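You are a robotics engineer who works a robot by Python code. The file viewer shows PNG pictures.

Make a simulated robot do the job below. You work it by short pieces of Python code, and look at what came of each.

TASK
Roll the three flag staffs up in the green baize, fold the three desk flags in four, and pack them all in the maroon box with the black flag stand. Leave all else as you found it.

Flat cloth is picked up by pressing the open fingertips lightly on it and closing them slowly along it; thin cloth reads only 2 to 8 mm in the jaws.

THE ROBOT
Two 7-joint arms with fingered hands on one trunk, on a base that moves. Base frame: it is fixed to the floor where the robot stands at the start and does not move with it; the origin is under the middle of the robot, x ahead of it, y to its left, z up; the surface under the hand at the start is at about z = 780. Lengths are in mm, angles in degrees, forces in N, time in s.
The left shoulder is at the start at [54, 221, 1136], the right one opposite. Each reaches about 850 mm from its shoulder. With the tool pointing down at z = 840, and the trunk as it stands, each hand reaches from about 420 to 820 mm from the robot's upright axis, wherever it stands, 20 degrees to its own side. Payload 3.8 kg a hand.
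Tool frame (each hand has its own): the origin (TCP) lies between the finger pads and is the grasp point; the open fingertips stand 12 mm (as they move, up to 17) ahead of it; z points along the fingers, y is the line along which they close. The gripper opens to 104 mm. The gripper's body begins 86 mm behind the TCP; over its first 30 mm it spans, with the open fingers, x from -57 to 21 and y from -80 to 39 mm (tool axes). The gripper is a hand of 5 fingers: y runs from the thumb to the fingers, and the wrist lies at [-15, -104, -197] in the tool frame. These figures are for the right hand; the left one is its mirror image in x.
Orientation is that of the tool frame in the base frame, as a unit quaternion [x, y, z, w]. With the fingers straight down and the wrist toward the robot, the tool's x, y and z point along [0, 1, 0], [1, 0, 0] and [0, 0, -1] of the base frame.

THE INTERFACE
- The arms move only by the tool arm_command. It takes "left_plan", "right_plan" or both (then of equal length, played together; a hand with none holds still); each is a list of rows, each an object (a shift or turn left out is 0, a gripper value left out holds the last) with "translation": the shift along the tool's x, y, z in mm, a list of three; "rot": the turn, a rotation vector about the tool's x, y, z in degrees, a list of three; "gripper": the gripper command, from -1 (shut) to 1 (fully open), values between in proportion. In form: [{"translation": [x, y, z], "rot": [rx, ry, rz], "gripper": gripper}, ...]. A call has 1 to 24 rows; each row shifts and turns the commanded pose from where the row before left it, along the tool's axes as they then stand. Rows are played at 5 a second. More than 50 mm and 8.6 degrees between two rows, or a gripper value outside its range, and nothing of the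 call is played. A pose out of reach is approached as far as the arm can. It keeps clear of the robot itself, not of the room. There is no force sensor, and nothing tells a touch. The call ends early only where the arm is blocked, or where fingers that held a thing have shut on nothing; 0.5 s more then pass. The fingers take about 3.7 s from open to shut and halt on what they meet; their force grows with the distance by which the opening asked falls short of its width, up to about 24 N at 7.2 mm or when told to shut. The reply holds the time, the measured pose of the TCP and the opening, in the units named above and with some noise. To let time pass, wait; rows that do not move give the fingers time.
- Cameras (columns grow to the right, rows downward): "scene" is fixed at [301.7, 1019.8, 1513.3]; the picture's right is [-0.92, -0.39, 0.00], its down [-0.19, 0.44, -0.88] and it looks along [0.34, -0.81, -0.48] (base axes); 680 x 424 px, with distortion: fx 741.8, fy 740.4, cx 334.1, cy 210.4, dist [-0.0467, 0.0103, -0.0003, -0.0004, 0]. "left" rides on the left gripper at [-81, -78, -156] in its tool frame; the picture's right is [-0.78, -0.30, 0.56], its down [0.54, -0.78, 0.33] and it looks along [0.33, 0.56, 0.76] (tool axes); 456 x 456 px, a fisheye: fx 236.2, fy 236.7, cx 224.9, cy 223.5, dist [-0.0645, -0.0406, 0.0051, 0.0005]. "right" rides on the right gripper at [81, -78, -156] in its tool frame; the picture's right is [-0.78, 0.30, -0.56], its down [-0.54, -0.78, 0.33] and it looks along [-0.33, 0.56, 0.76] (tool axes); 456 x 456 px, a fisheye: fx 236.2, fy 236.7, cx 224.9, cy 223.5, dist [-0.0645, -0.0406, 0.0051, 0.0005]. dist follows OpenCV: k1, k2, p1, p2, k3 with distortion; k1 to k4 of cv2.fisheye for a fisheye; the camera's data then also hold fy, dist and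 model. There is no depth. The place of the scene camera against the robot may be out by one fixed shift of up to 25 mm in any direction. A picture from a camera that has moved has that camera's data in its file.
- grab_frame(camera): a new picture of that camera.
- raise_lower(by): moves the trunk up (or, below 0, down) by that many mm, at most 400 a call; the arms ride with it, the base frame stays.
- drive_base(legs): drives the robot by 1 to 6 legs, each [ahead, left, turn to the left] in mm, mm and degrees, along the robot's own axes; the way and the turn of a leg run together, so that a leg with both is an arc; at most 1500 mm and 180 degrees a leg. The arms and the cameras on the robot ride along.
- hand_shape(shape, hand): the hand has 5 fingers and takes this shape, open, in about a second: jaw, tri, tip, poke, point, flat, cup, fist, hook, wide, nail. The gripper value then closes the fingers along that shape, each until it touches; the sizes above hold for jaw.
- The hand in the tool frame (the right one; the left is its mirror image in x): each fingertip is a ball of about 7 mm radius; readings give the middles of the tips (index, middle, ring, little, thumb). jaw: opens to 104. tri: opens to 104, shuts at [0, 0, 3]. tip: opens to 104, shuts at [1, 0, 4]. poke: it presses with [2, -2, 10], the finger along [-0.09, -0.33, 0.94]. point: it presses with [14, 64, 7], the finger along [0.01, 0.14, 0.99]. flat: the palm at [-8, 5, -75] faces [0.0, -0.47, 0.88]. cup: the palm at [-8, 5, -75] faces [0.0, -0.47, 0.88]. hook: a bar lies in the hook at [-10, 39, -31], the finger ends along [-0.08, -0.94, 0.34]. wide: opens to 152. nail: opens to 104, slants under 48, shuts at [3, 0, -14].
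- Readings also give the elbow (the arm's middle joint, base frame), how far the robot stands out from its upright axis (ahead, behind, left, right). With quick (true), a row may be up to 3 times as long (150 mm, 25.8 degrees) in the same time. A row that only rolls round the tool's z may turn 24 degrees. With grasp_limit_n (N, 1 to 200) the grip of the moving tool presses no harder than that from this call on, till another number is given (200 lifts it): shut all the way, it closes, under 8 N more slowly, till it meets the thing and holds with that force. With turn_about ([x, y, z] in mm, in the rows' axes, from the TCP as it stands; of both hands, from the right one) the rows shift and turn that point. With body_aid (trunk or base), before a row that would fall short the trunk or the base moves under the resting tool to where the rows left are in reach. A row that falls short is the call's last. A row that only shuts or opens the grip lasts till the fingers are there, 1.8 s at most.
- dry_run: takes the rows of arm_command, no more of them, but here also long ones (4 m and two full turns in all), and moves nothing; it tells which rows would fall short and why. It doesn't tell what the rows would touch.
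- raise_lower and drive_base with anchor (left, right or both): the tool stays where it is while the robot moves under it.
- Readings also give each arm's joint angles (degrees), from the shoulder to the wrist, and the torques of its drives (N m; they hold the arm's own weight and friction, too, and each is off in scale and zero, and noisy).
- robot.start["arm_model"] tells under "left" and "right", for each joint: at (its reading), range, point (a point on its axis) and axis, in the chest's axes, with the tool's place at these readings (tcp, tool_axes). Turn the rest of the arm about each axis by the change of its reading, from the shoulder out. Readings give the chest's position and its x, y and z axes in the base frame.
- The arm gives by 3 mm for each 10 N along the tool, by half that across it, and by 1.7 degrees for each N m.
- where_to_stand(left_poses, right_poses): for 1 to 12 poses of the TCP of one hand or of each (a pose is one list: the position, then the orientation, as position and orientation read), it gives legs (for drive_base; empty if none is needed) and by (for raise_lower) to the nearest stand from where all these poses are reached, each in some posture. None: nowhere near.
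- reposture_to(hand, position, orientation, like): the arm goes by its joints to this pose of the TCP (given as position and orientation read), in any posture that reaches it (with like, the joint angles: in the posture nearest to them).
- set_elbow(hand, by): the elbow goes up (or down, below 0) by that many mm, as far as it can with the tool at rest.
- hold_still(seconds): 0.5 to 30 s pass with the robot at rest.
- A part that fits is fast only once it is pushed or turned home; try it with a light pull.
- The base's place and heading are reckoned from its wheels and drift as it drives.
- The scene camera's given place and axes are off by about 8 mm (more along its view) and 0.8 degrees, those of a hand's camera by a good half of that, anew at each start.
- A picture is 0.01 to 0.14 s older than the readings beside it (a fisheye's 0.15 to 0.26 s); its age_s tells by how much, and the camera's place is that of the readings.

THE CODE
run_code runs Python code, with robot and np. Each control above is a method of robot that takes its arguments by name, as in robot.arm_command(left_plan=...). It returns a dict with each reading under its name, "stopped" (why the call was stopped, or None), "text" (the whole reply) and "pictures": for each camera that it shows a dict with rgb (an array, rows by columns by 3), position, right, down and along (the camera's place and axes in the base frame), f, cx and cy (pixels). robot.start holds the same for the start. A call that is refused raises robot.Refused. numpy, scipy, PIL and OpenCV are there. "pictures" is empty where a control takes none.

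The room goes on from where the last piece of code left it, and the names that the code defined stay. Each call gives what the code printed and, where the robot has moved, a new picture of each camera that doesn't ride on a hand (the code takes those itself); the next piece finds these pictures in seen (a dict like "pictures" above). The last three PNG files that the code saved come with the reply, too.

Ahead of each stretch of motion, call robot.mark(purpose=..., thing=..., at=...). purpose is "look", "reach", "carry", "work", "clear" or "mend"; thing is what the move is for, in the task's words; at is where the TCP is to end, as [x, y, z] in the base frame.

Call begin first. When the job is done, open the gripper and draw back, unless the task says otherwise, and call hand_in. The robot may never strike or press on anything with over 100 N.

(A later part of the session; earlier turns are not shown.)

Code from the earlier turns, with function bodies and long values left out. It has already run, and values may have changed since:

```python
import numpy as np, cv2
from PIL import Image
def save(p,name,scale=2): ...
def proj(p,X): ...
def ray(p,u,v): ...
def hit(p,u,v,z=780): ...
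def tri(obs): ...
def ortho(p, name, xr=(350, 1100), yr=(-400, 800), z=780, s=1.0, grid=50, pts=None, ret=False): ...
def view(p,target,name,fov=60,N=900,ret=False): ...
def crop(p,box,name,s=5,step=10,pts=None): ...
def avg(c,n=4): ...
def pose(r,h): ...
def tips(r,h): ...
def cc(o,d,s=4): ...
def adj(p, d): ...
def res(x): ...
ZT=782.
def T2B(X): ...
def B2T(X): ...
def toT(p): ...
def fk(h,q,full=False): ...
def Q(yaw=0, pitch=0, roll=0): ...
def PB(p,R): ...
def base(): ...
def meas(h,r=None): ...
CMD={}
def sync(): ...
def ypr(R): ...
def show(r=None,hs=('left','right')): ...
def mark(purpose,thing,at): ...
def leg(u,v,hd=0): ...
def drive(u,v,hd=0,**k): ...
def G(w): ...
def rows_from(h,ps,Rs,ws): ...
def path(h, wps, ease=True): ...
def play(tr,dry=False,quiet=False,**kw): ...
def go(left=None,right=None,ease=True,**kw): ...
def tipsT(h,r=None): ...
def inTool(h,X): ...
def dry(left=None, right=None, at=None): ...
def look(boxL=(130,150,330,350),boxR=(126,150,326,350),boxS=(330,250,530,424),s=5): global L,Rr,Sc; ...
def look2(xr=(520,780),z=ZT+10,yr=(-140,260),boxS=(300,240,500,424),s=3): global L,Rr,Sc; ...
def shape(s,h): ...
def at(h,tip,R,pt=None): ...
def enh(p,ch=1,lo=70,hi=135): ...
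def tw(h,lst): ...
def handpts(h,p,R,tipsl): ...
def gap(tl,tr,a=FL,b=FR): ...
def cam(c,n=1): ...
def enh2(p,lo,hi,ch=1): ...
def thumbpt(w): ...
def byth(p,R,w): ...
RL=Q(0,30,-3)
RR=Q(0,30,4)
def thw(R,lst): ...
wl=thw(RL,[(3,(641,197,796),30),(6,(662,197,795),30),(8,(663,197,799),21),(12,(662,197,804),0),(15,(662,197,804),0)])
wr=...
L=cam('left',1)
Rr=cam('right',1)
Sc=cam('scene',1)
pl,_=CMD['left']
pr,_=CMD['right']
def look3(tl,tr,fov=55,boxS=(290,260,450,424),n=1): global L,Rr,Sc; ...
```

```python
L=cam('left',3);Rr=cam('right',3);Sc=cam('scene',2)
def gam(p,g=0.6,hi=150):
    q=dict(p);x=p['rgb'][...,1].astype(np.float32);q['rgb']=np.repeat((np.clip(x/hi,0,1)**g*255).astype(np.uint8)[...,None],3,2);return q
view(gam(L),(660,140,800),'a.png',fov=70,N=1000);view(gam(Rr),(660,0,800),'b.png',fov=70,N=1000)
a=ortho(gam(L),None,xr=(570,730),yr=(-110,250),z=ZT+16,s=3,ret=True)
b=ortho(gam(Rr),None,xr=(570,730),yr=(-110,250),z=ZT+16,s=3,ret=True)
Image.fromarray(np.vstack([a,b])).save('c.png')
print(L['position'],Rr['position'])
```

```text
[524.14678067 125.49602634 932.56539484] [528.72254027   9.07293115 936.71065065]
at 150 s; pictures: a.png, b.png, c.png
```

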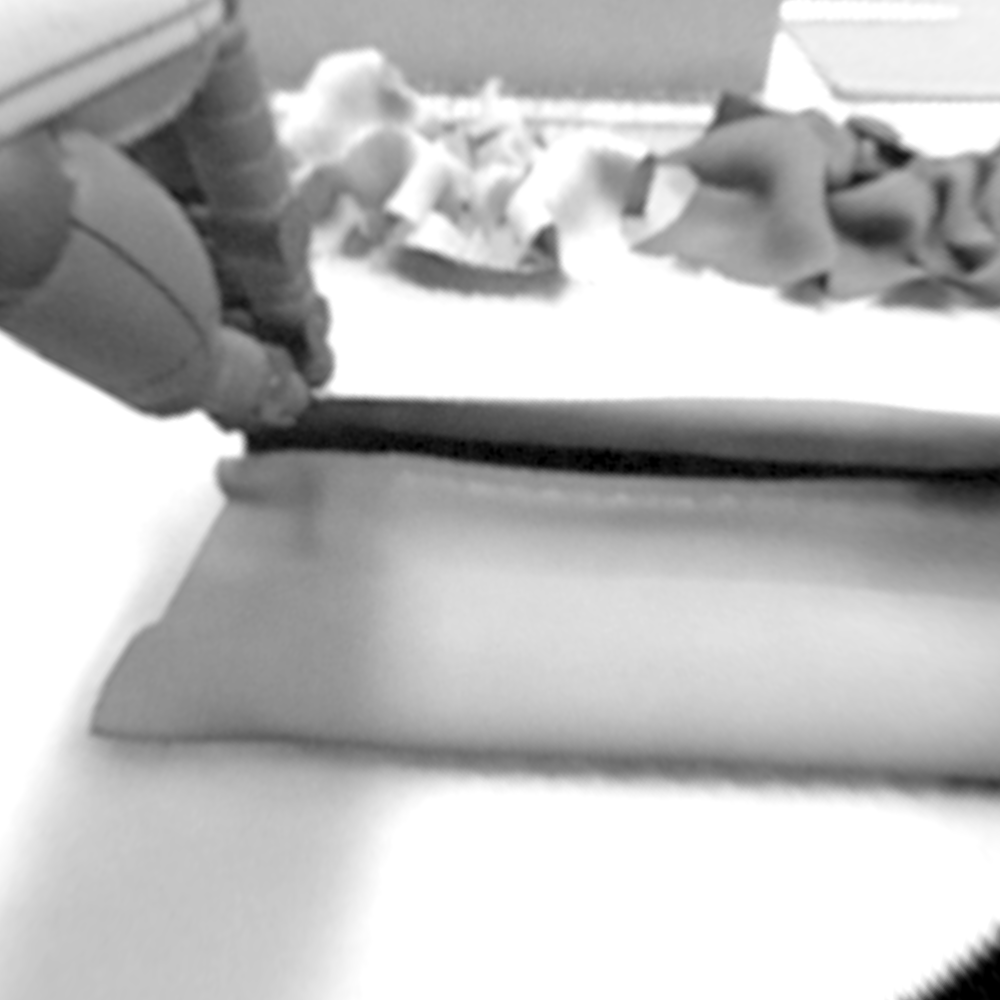

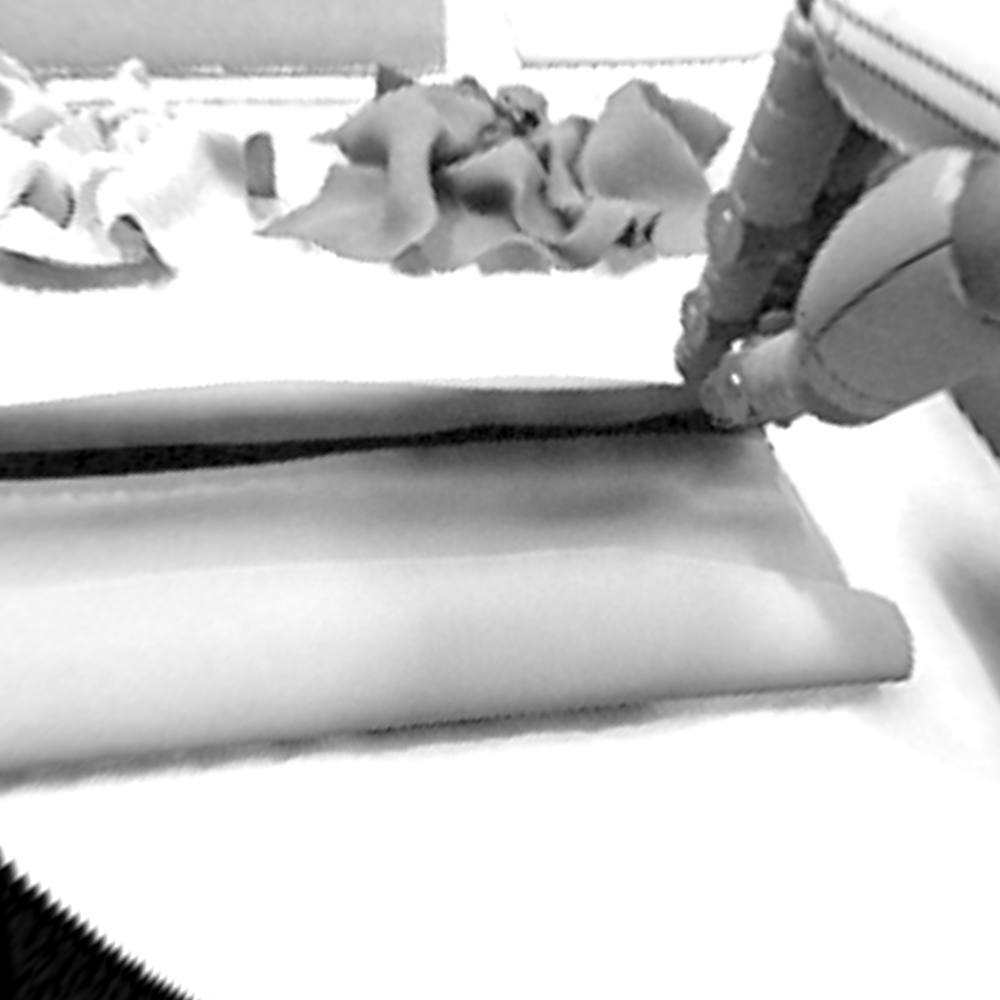

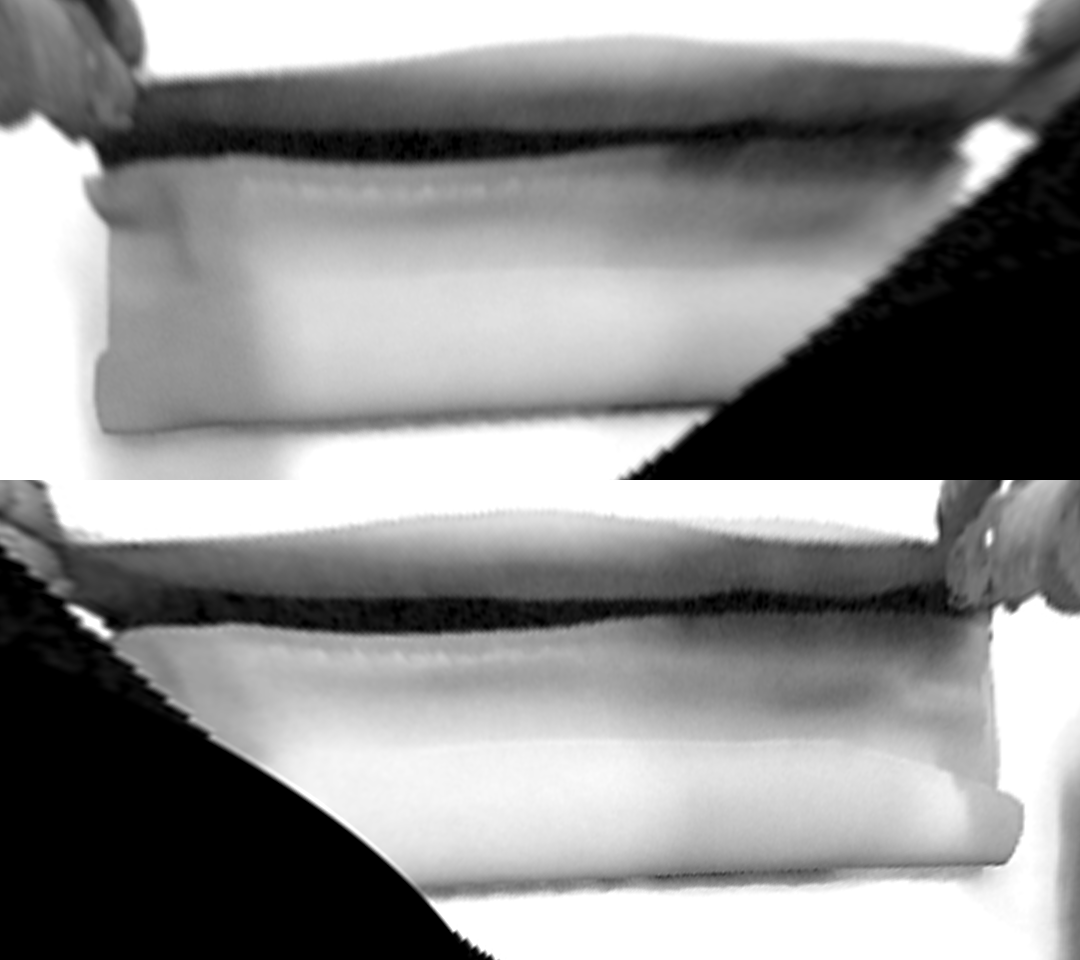

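```python
RL=Q(0,20,-3);RR=Q(0,20,4)
dry(left=[((500,198,800),Q(0,10,-3)),((520,198,850),Q(0,10,-3)),((595,198,930),Q(0,15,-3))],right=[((505,-60,800),Q(0,10,4)),((525,-60,850),Q(0,10,4)),((605,-60,930),Q(0,15,4))])
mark('mend','green baize',(645,198,882))
go(left=[(3,(668,198,848),None,None),(9,(642,198,882),RL,None)],right=[(3,(673,-60,850),None,None),(9,(650,-60,884),RR,None)])
def look4(tl,tr,xr=(520,730),z=ZT+16,n=1,fov=75):
    global L,Rr,Sc
    L=cam('left',n);Rr=cam('right',n);Sc=cam('scene',n)
    a=view(gam(L,.7,170),tl,None,fov=fov,N=700,ret=True);b=view(gam(Rr,.7,190),tr,None,fov=fov,N=700,ret=True)
    Image.fromarray(np.hstack([a,b])).save('a.png')
    ortho(gam(L,.7,170),'b.png',xr=xr,yr=(-110,250),z=z,s=3,grid=20);a=np.array(Image.open('b.png'))
    ortho(gam(Rr,.7,190),'b.png',xr=xr,yr=(-110,250),z=z,s=3,grid=20);b=np.array(Image.open('b.png'))
    Image.fromarray(np.vstack([a,b])).save('b.png')
    crop(Sc,(300,220,500,424),'c.png',s=5,step=0)
look4((640,130,815),(640,10,815),xr=(550,730))
```

```text
every row is in reach
--
t 154.3 stopped None base [107.1  62.6   0. ] chest [ 123.   67. 1142.] bow 8.3
left [642.7 198.  881.6] [ 0.2 19.9 -3. ] err [ 0.7  0.  -0.4] w 0.0 q [62, 56, -70, 126, 14, -69, 76] elb [ 320.  512. 1030.]
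   tips [[-5.5, 1.1, 4.3], [12.3, 3.1, 4.4], [28.2, 0.5, -0.1], [42.5, 2.1, -12.3], [1.5, -5.8, 4.0]] tq [10.64, 3.01, 7.68, 2.69, -0.96, 0.1, -0.26]
right [650.4 -60.  883.6] [ 0.  19.8  4.1] err [ 0.4 -0.  -0.4] w 0.0 q [40, 45, -45, 124, 10, -71, 59] elb [ 294. -345.  956.]
   tips [[6.5, 2.7, 3.3], [-11.3, 2.1, 4.7], [-26.3, -1.5, 0.1], [-43.1, 1.1, -11.8], [-0.5, -6.7, 3.7]] tq [10.79, 2.91, 6.73, 3.31, -0.74, 0.46, -0.13]
at 155 s; pictures: scene, a.png, b.png, c.png
```

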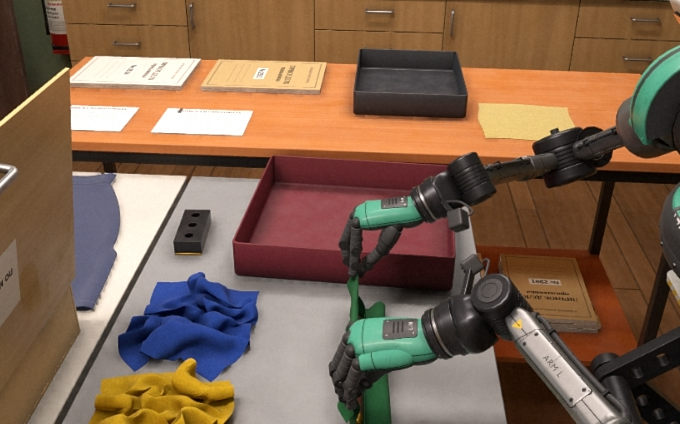

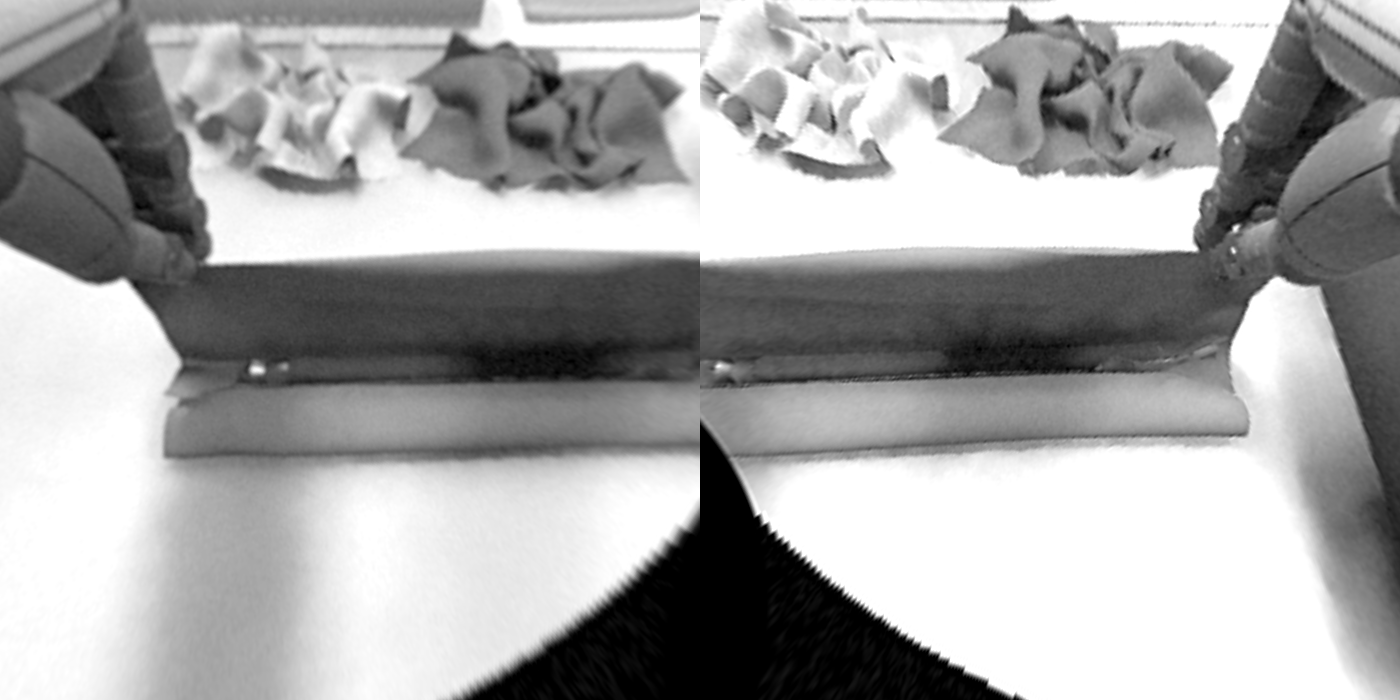

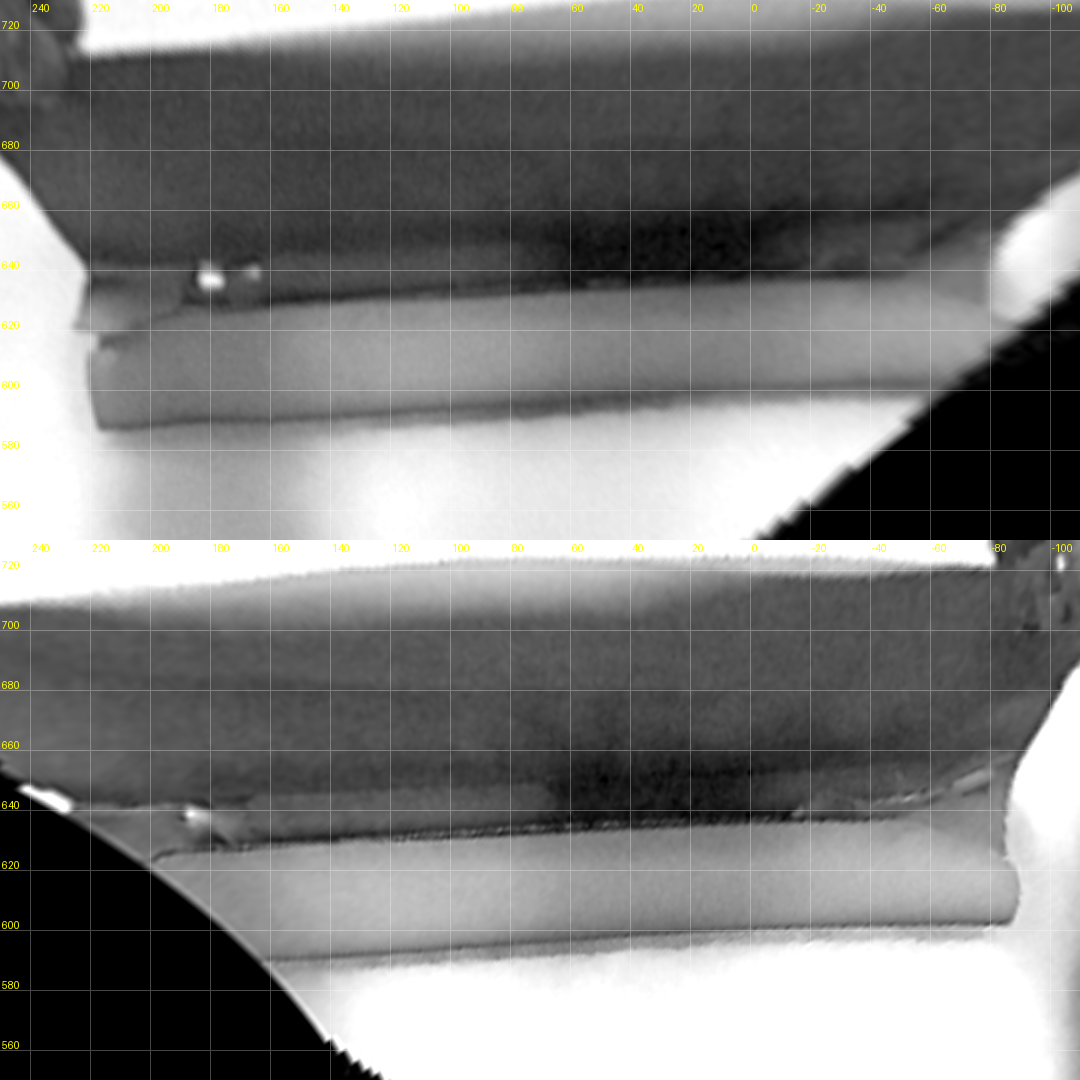

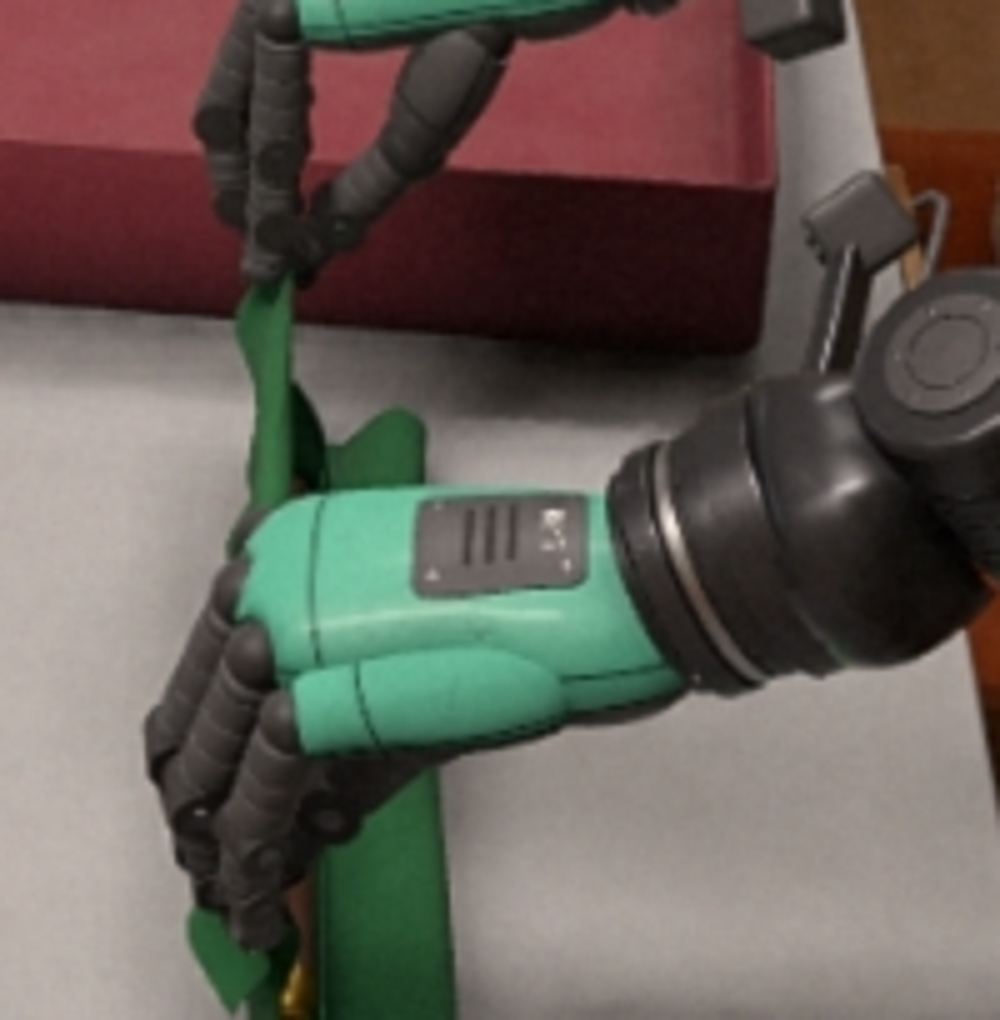

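```python
L=cam('left',4);Rr=cam('right',4);Sc=cam('scene',3)
def brt(p,g=0.6,hi=200):
    q=dict(p);q['rgb']=(np.clip(p['rgb'].astype(np.float32)/hi,0,1)**g*255).astype(np.uint8);return q
view(brt(L),(630,170,800),'a.png',fov=45,N=1000);view(brt(Rr),(640,-30,800),'b.png',fov=45,N=1000)
crop(brt(Sc),(330,270,420,424),'c.png',s=7,step=0)
print(L['position'],Rr['position'])
```

```text
[ 514.10929728  125.61885855 1008.20552896] [ 525.53040111    9.1830574  1012.05939649]
at 158 s; pictures: a.png, b.png, c.png
```

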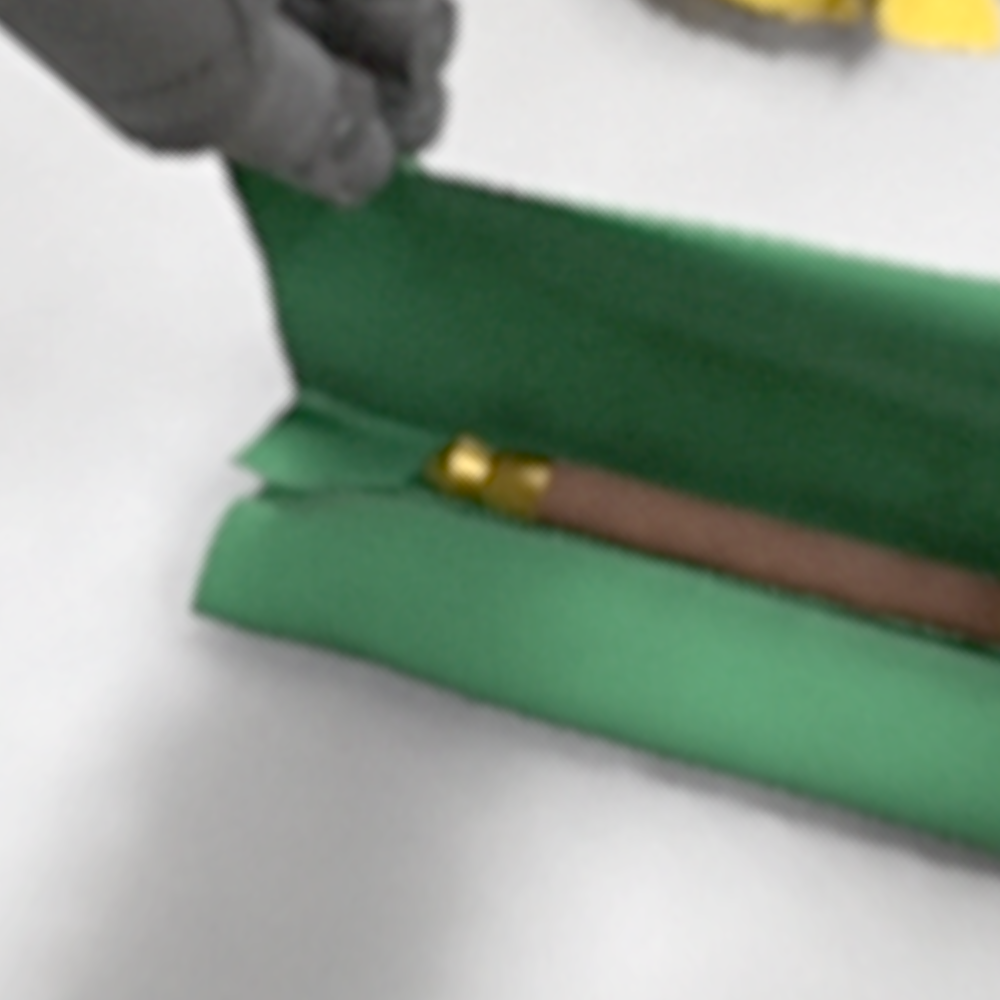

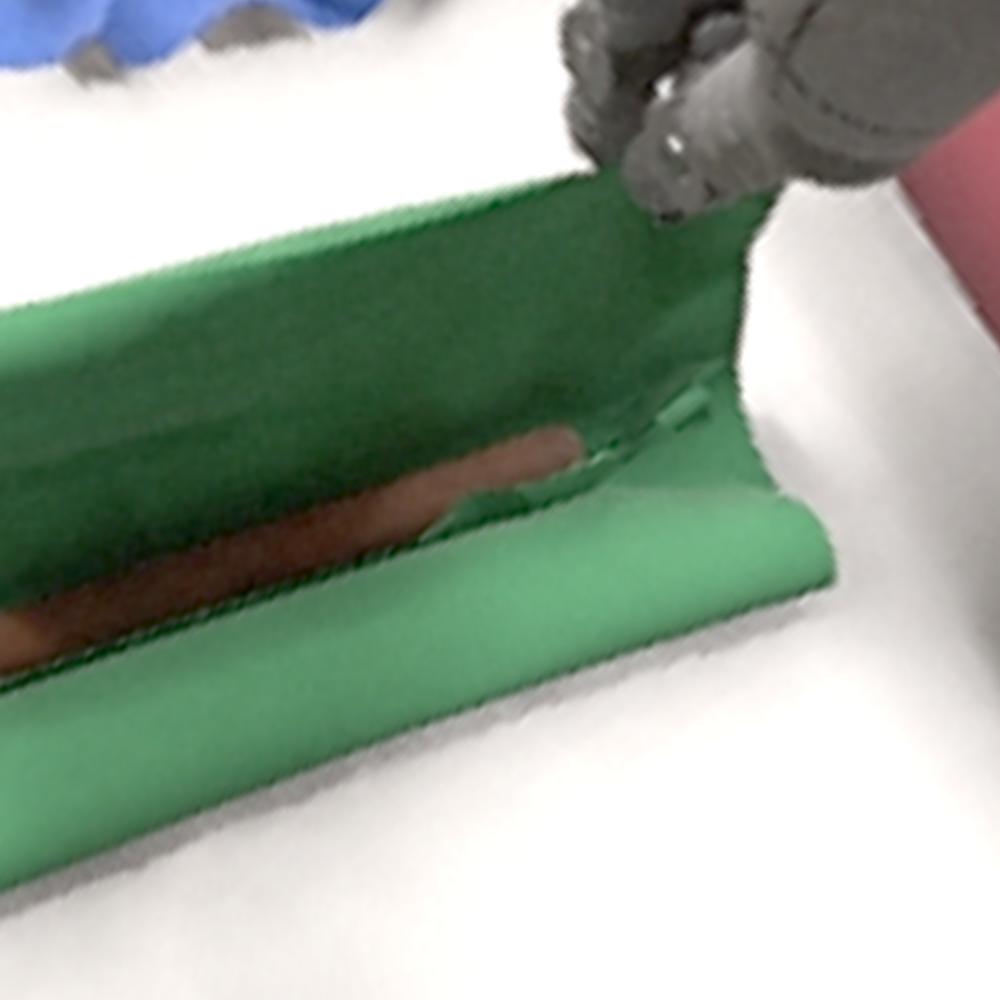

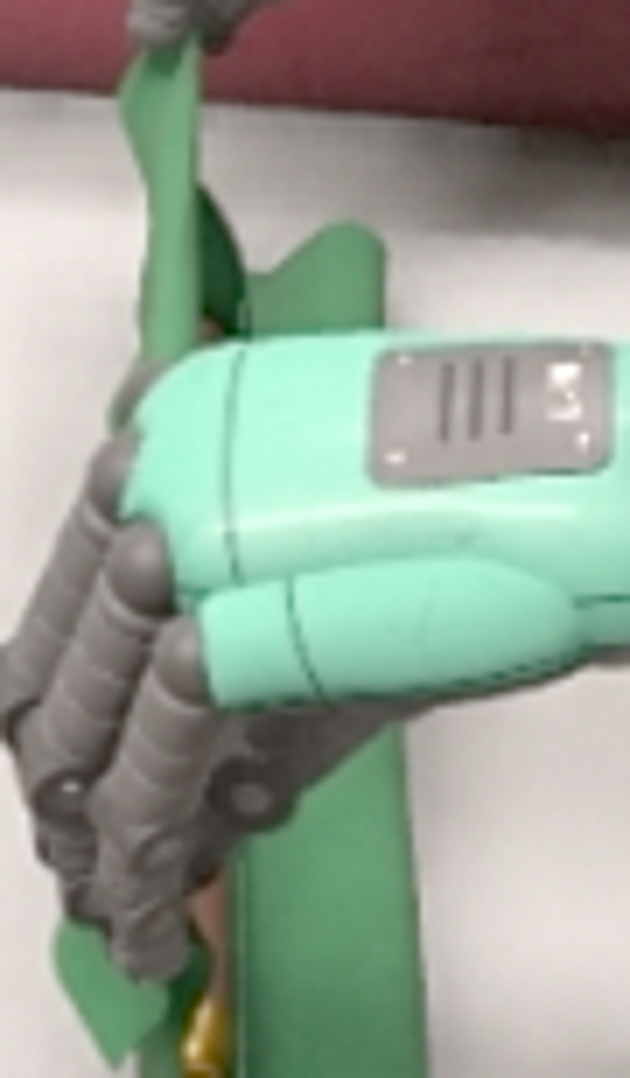

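```python
mark('mend','green baize',(545,198,882))
drive(7,62.6,0)
look4((600,130,815),(600,10,815),xr=(500,700))
```

```text
t 159.5 stopped None base [ 4.2 63.4 -0.3] chest [  19.   67. 1142.] bow 8.2
left [538.5 198.2 882.7] [ 0.1 20.  -2.9] err [0. 0. 0.] w 0.0 q [62, 56, -70, 126, 14, -69, 76] elb [ 218.  512. 1030.]
   tips [[-5.5, 1.1, 4.3], [12.3, 3.1, 4.4], [28.2, 0.5, -0.1], [42.5, 2.1, -12.3], [1.5, -5.8, 4.0]] tq [10.07, 3.0, 7.42, 2.6, -1.02, 0.13, -0.2]
right [546.  -59.7 885.4] [-0.  20.   4.1] err [0. 0. 0.] w 0.0 q [40, 45, -45, 124, 10, -71, 59] elb [ 191. -344.  956.]
   tips [[6.5, 2.7, 3.3], [-11.3, 2.1, 4.7], [-26.3, -1.5, 0.1], [-43.1, 1.1, -11.8], [-0.5, -6.7, 3.7]] tq [9.88, 3.13, 6.39, 3.48, -0.89, 0.59, -0.07]
at 160 s; pictures: scene, a.png, b.png, c.png
```

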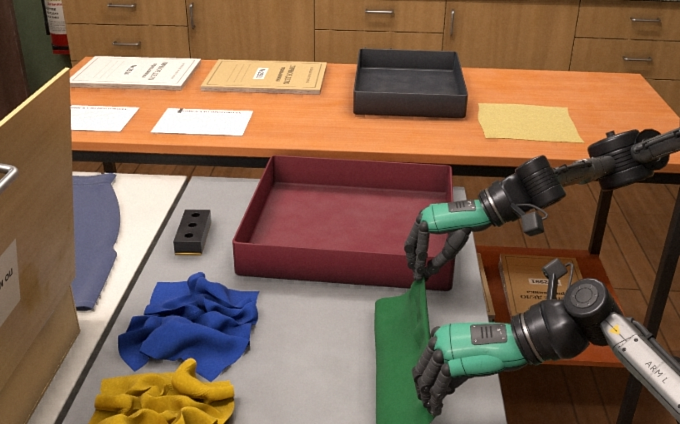

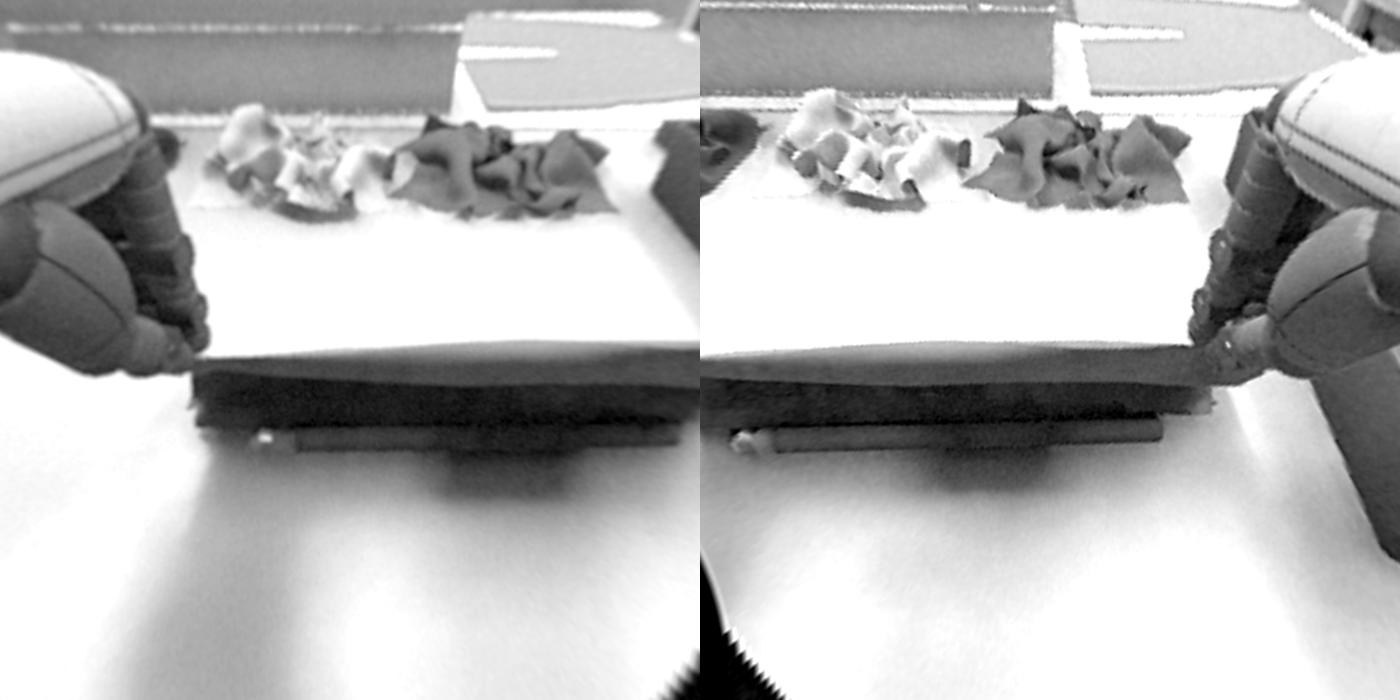

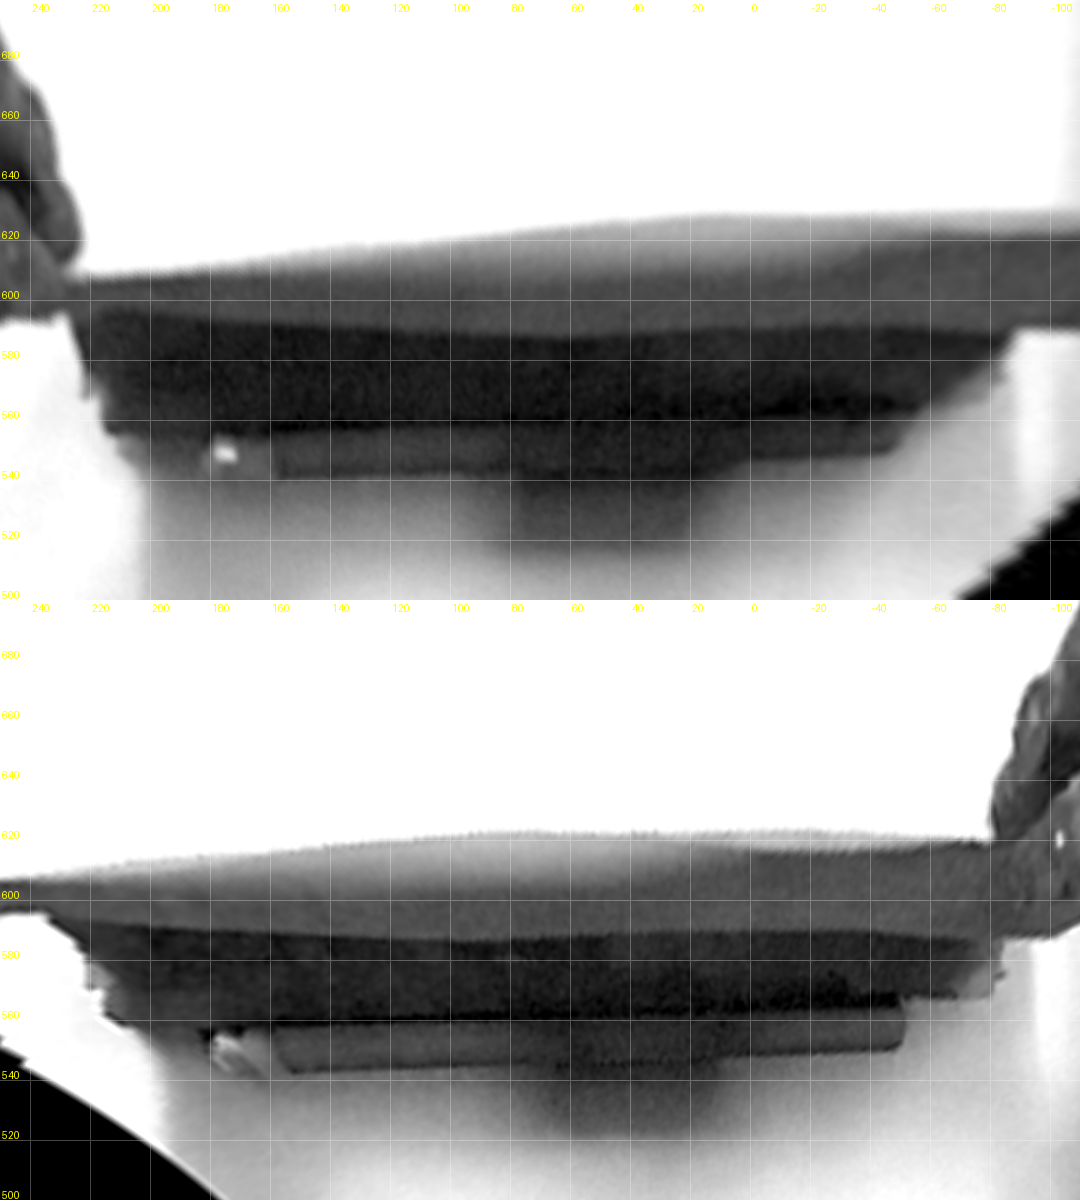

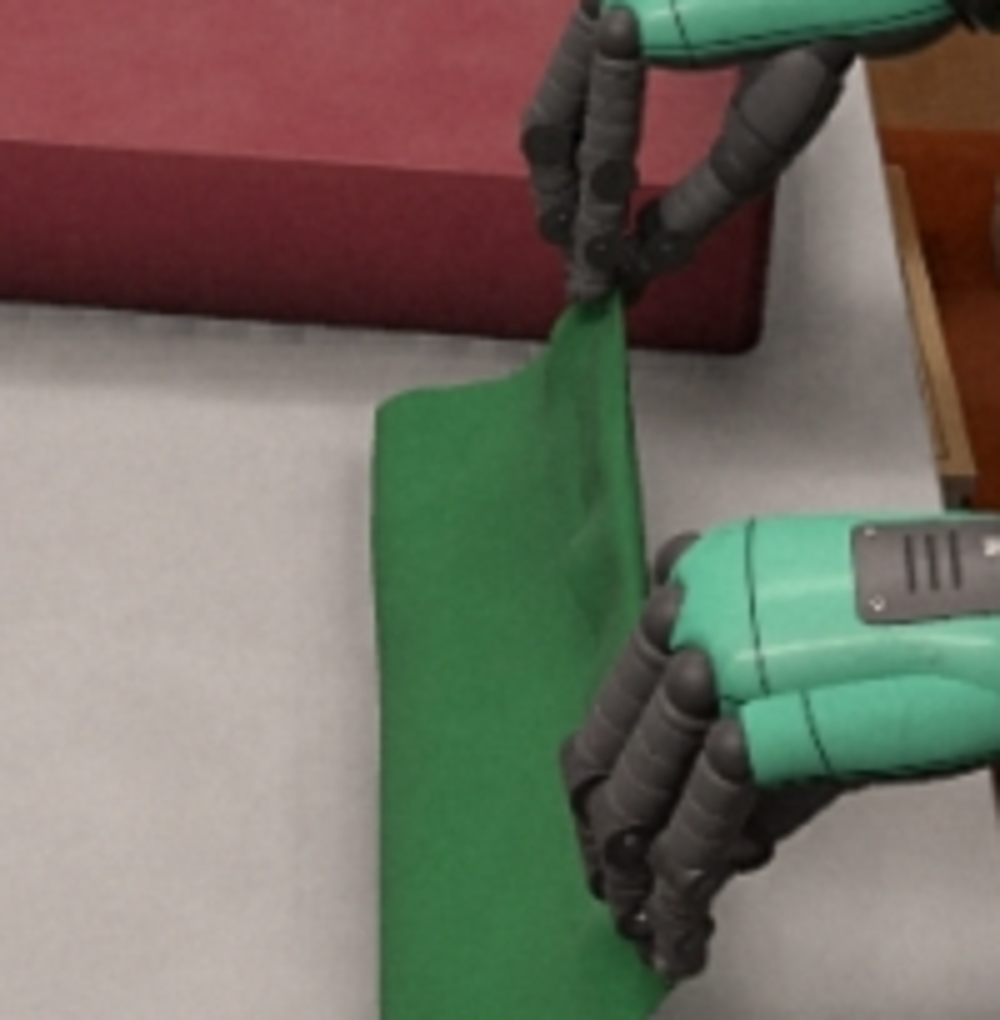

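```python
mark('mend','green baize',(640,198,912))
go(left=[(4,(580,198,905),None,None),(8,(636,198,910),None,None)],right=[(4,(587,-60,907),None,None),(8,(644,-60,912),None,None)])
L=cam('left',3);Rr=cam('right',3);Sc=cam('scene',2)
view(brt(L),(600,150,800),'a.png',fov=50,N=1000);view(brt(Rr),(605,-10,800),'b.png',fov=50,N=1000)
crop(brt(Sc),(330,250,440,424),'c.png',s=6,step=0)
```

```text
t 162.7 stopped None base [ 4.7 63.4 -0.3] chest [  21.   67. 1142.] bow 8.3
left [637.6 197.7 908.9] [ 0.1 19.8 -3.1] err [ 1.6 -0.3 -1.1] w 0.0 q [70, 45, -68, 105, 22, -63, 66] elb [ 263.  476. 1036.]
   tips [[-5.5, 1.1, 4.3], [12.3, 3.1, 4.4], [28.2, 0.5, -0.1], [42.5, 2.1, -12.3], [1.5, -5.8, 4.0]] tq [13.8, 2.57, 8.33, 2.79, -0.85, 0.29, -0.25]
right [645.2 -59.6 911.4] [-0.  20.   4.1] err [ 1.2  0.4 -0.6] w 0.0 q [52, 34, -44, 103, 16, -67, 49] elb [ 247. -302.  967.]
   tips [[6.5, 2.7, 3.3], [-11.3, 2.1, 4.7], [-26.3, -1.5, 0.1], [-43.1, 1.1, -11.8], [-0.5, -6.7, 3.7]] tq [13.33, 2.85, 7.09, 3.91, -0.7, 0.6, -0.07]
at 164 s; pictures: scene, a.png, b.png, c.png
```

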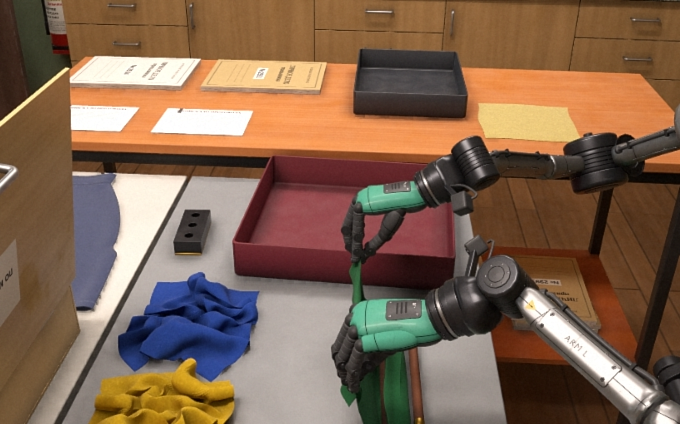

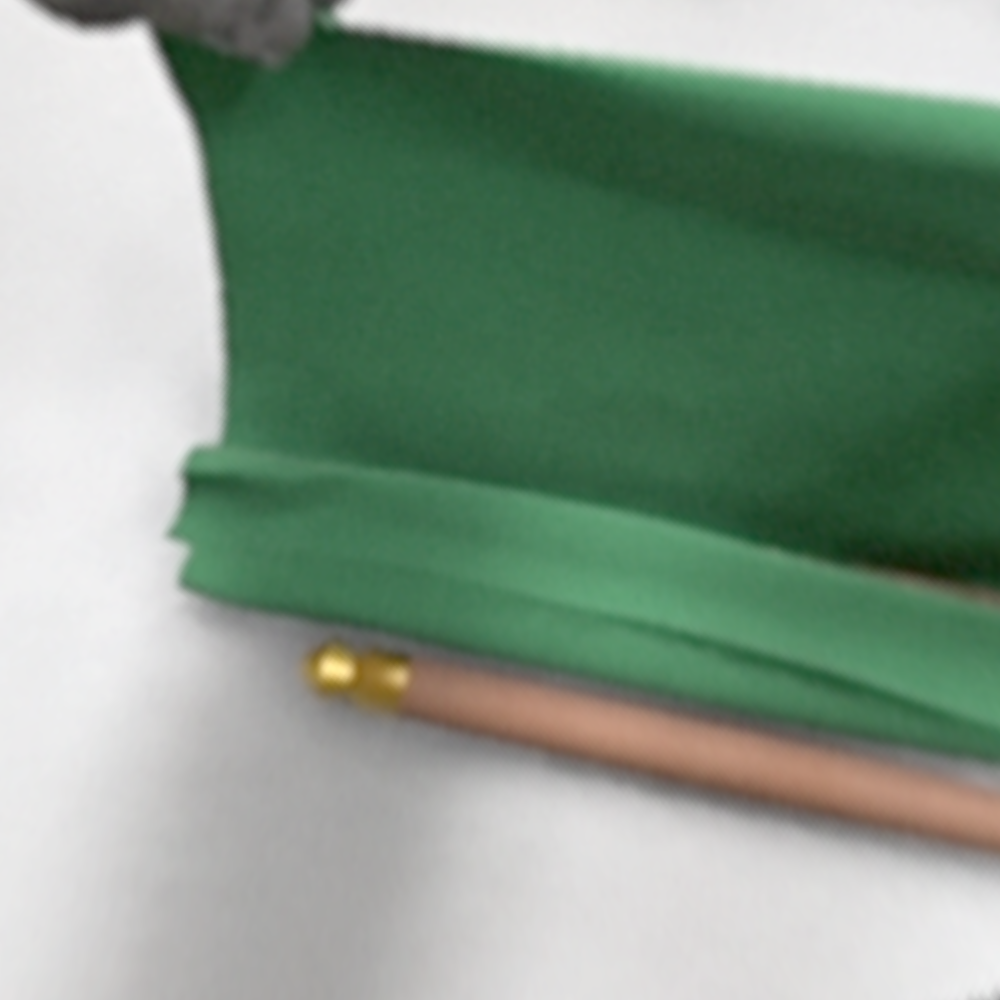

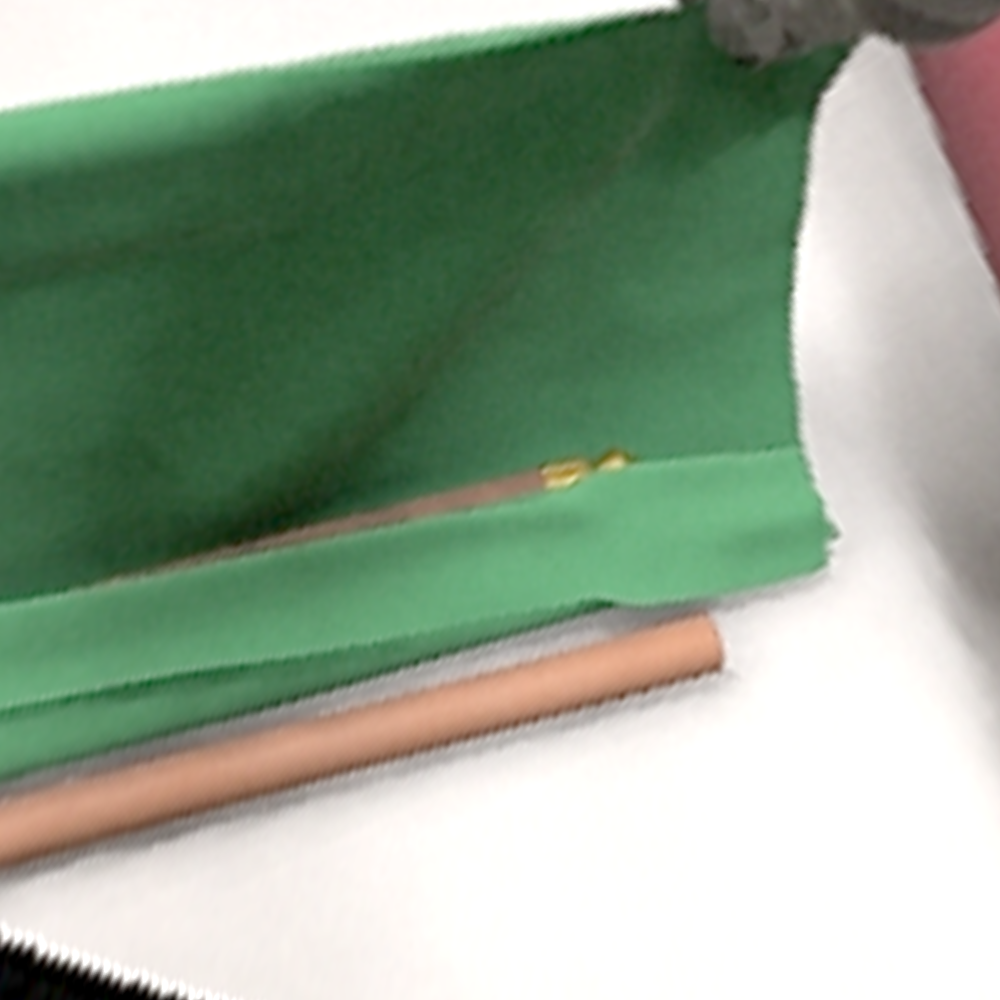

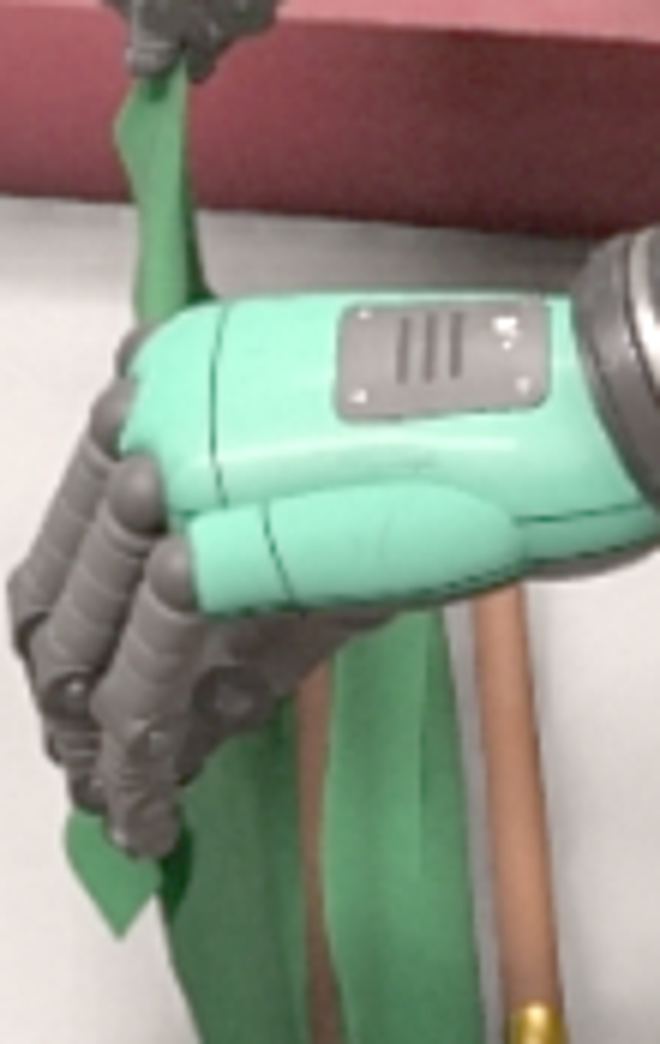

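```python
RL=Q(0,28,-3);RR=Q(0,28,4)
wl=[(4,(700,198,875),None,None),(8,(745,198,820),RL,None),(11,(768,198,803),None,None)]
wr=[(4,(708,-60,877),None,None),(8,(754,-60,823),RR,None),(11,(778,-60,806),None,None)]
wl[0]=(4,(700,198,875),Q(0,24,-3),None);wr[0]=(4,(708,-60,877),Q(0,24,4),None)
r=go(left=wl,right=wr,dry=True)
if 'every row is in reach' in r['text']:
    mark('mend','green baize',(768,198,803))
    go(left=wl,right=wr)
    L=cam('left',1);Rr=cam('right',1);Sc=cam('scene',1)
    ortho(L,'a.png',xr=(520,860),yr=(-140,260),z=ZT+5,s=2.5,grid=20);ortho(Rr,'b.png',xr=(520,860),yr=(-140,260),z=ZT+5,s=2.5,grid=20)
    crop(Sc,(230,250,450,424),'c.png',s=4,step=0)
```

```text
every row is in reach
left fingertips at the last pose, as now bent (base frame): [[666.0, 433.0, 799.0], [663.0, 451.0, 798.0], [653.0, 465.0, 801.0], [645.0, 479.0, 812.0], [658.0, 439.0, 796.0]]
right fingertips at the last pose, as now bent (base frame): [[757.0, 206.0, 803.0], [763.0, 190.0, 801.0], [765.0, 173.0, 803.0], [767.0, 156.0, 813.0], [752.0, 196.0, 798.0]]
t 168.5 stopped None base [ 4.7 63.4 -0.3] chest [  21.   67. 1142.] bow 8.3
left [769.4 197.1 801.7] [-0.1 27.8 -3.1] err [ 1.4 -0.9 -1.3] w 0.0 q [67, 23, -70, 59, 4, -33, 70] elb [303. 378. 996.]
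   tips [[-5.5, 1.1, 4.3], [12.3, 3.1, 4.4], [28.2, 0.5, -0.1], [42.5, 2.1, -12.3], [1.5, -5.8, 4.0]] tq [16.73, 1.46, 6.6, 3.74, -0.65, 0.2, -0.17]
right [779.3 -60.3 804.8] [ 0.2 27.7  3.8] err [ 1.3 -0.3 -1.2] w 0.0 q [59, 16, -48, 55, 2, -31, 50] elb [ 292. -211.  966.]
   tips [[6.5, 2.7, 3.3], [-11.3, 2.1, 4.7], [-26.3, -1.5, 0.1], [-43.1, 1.1, -11.8], [-0.5, -6.7, 3.7]] tq [16.69, 0.51, 4.5, 4.41, -0.42, 0.67, -0.09]
at 169 s; pictures: scene, a.png, b.png, c.png
```

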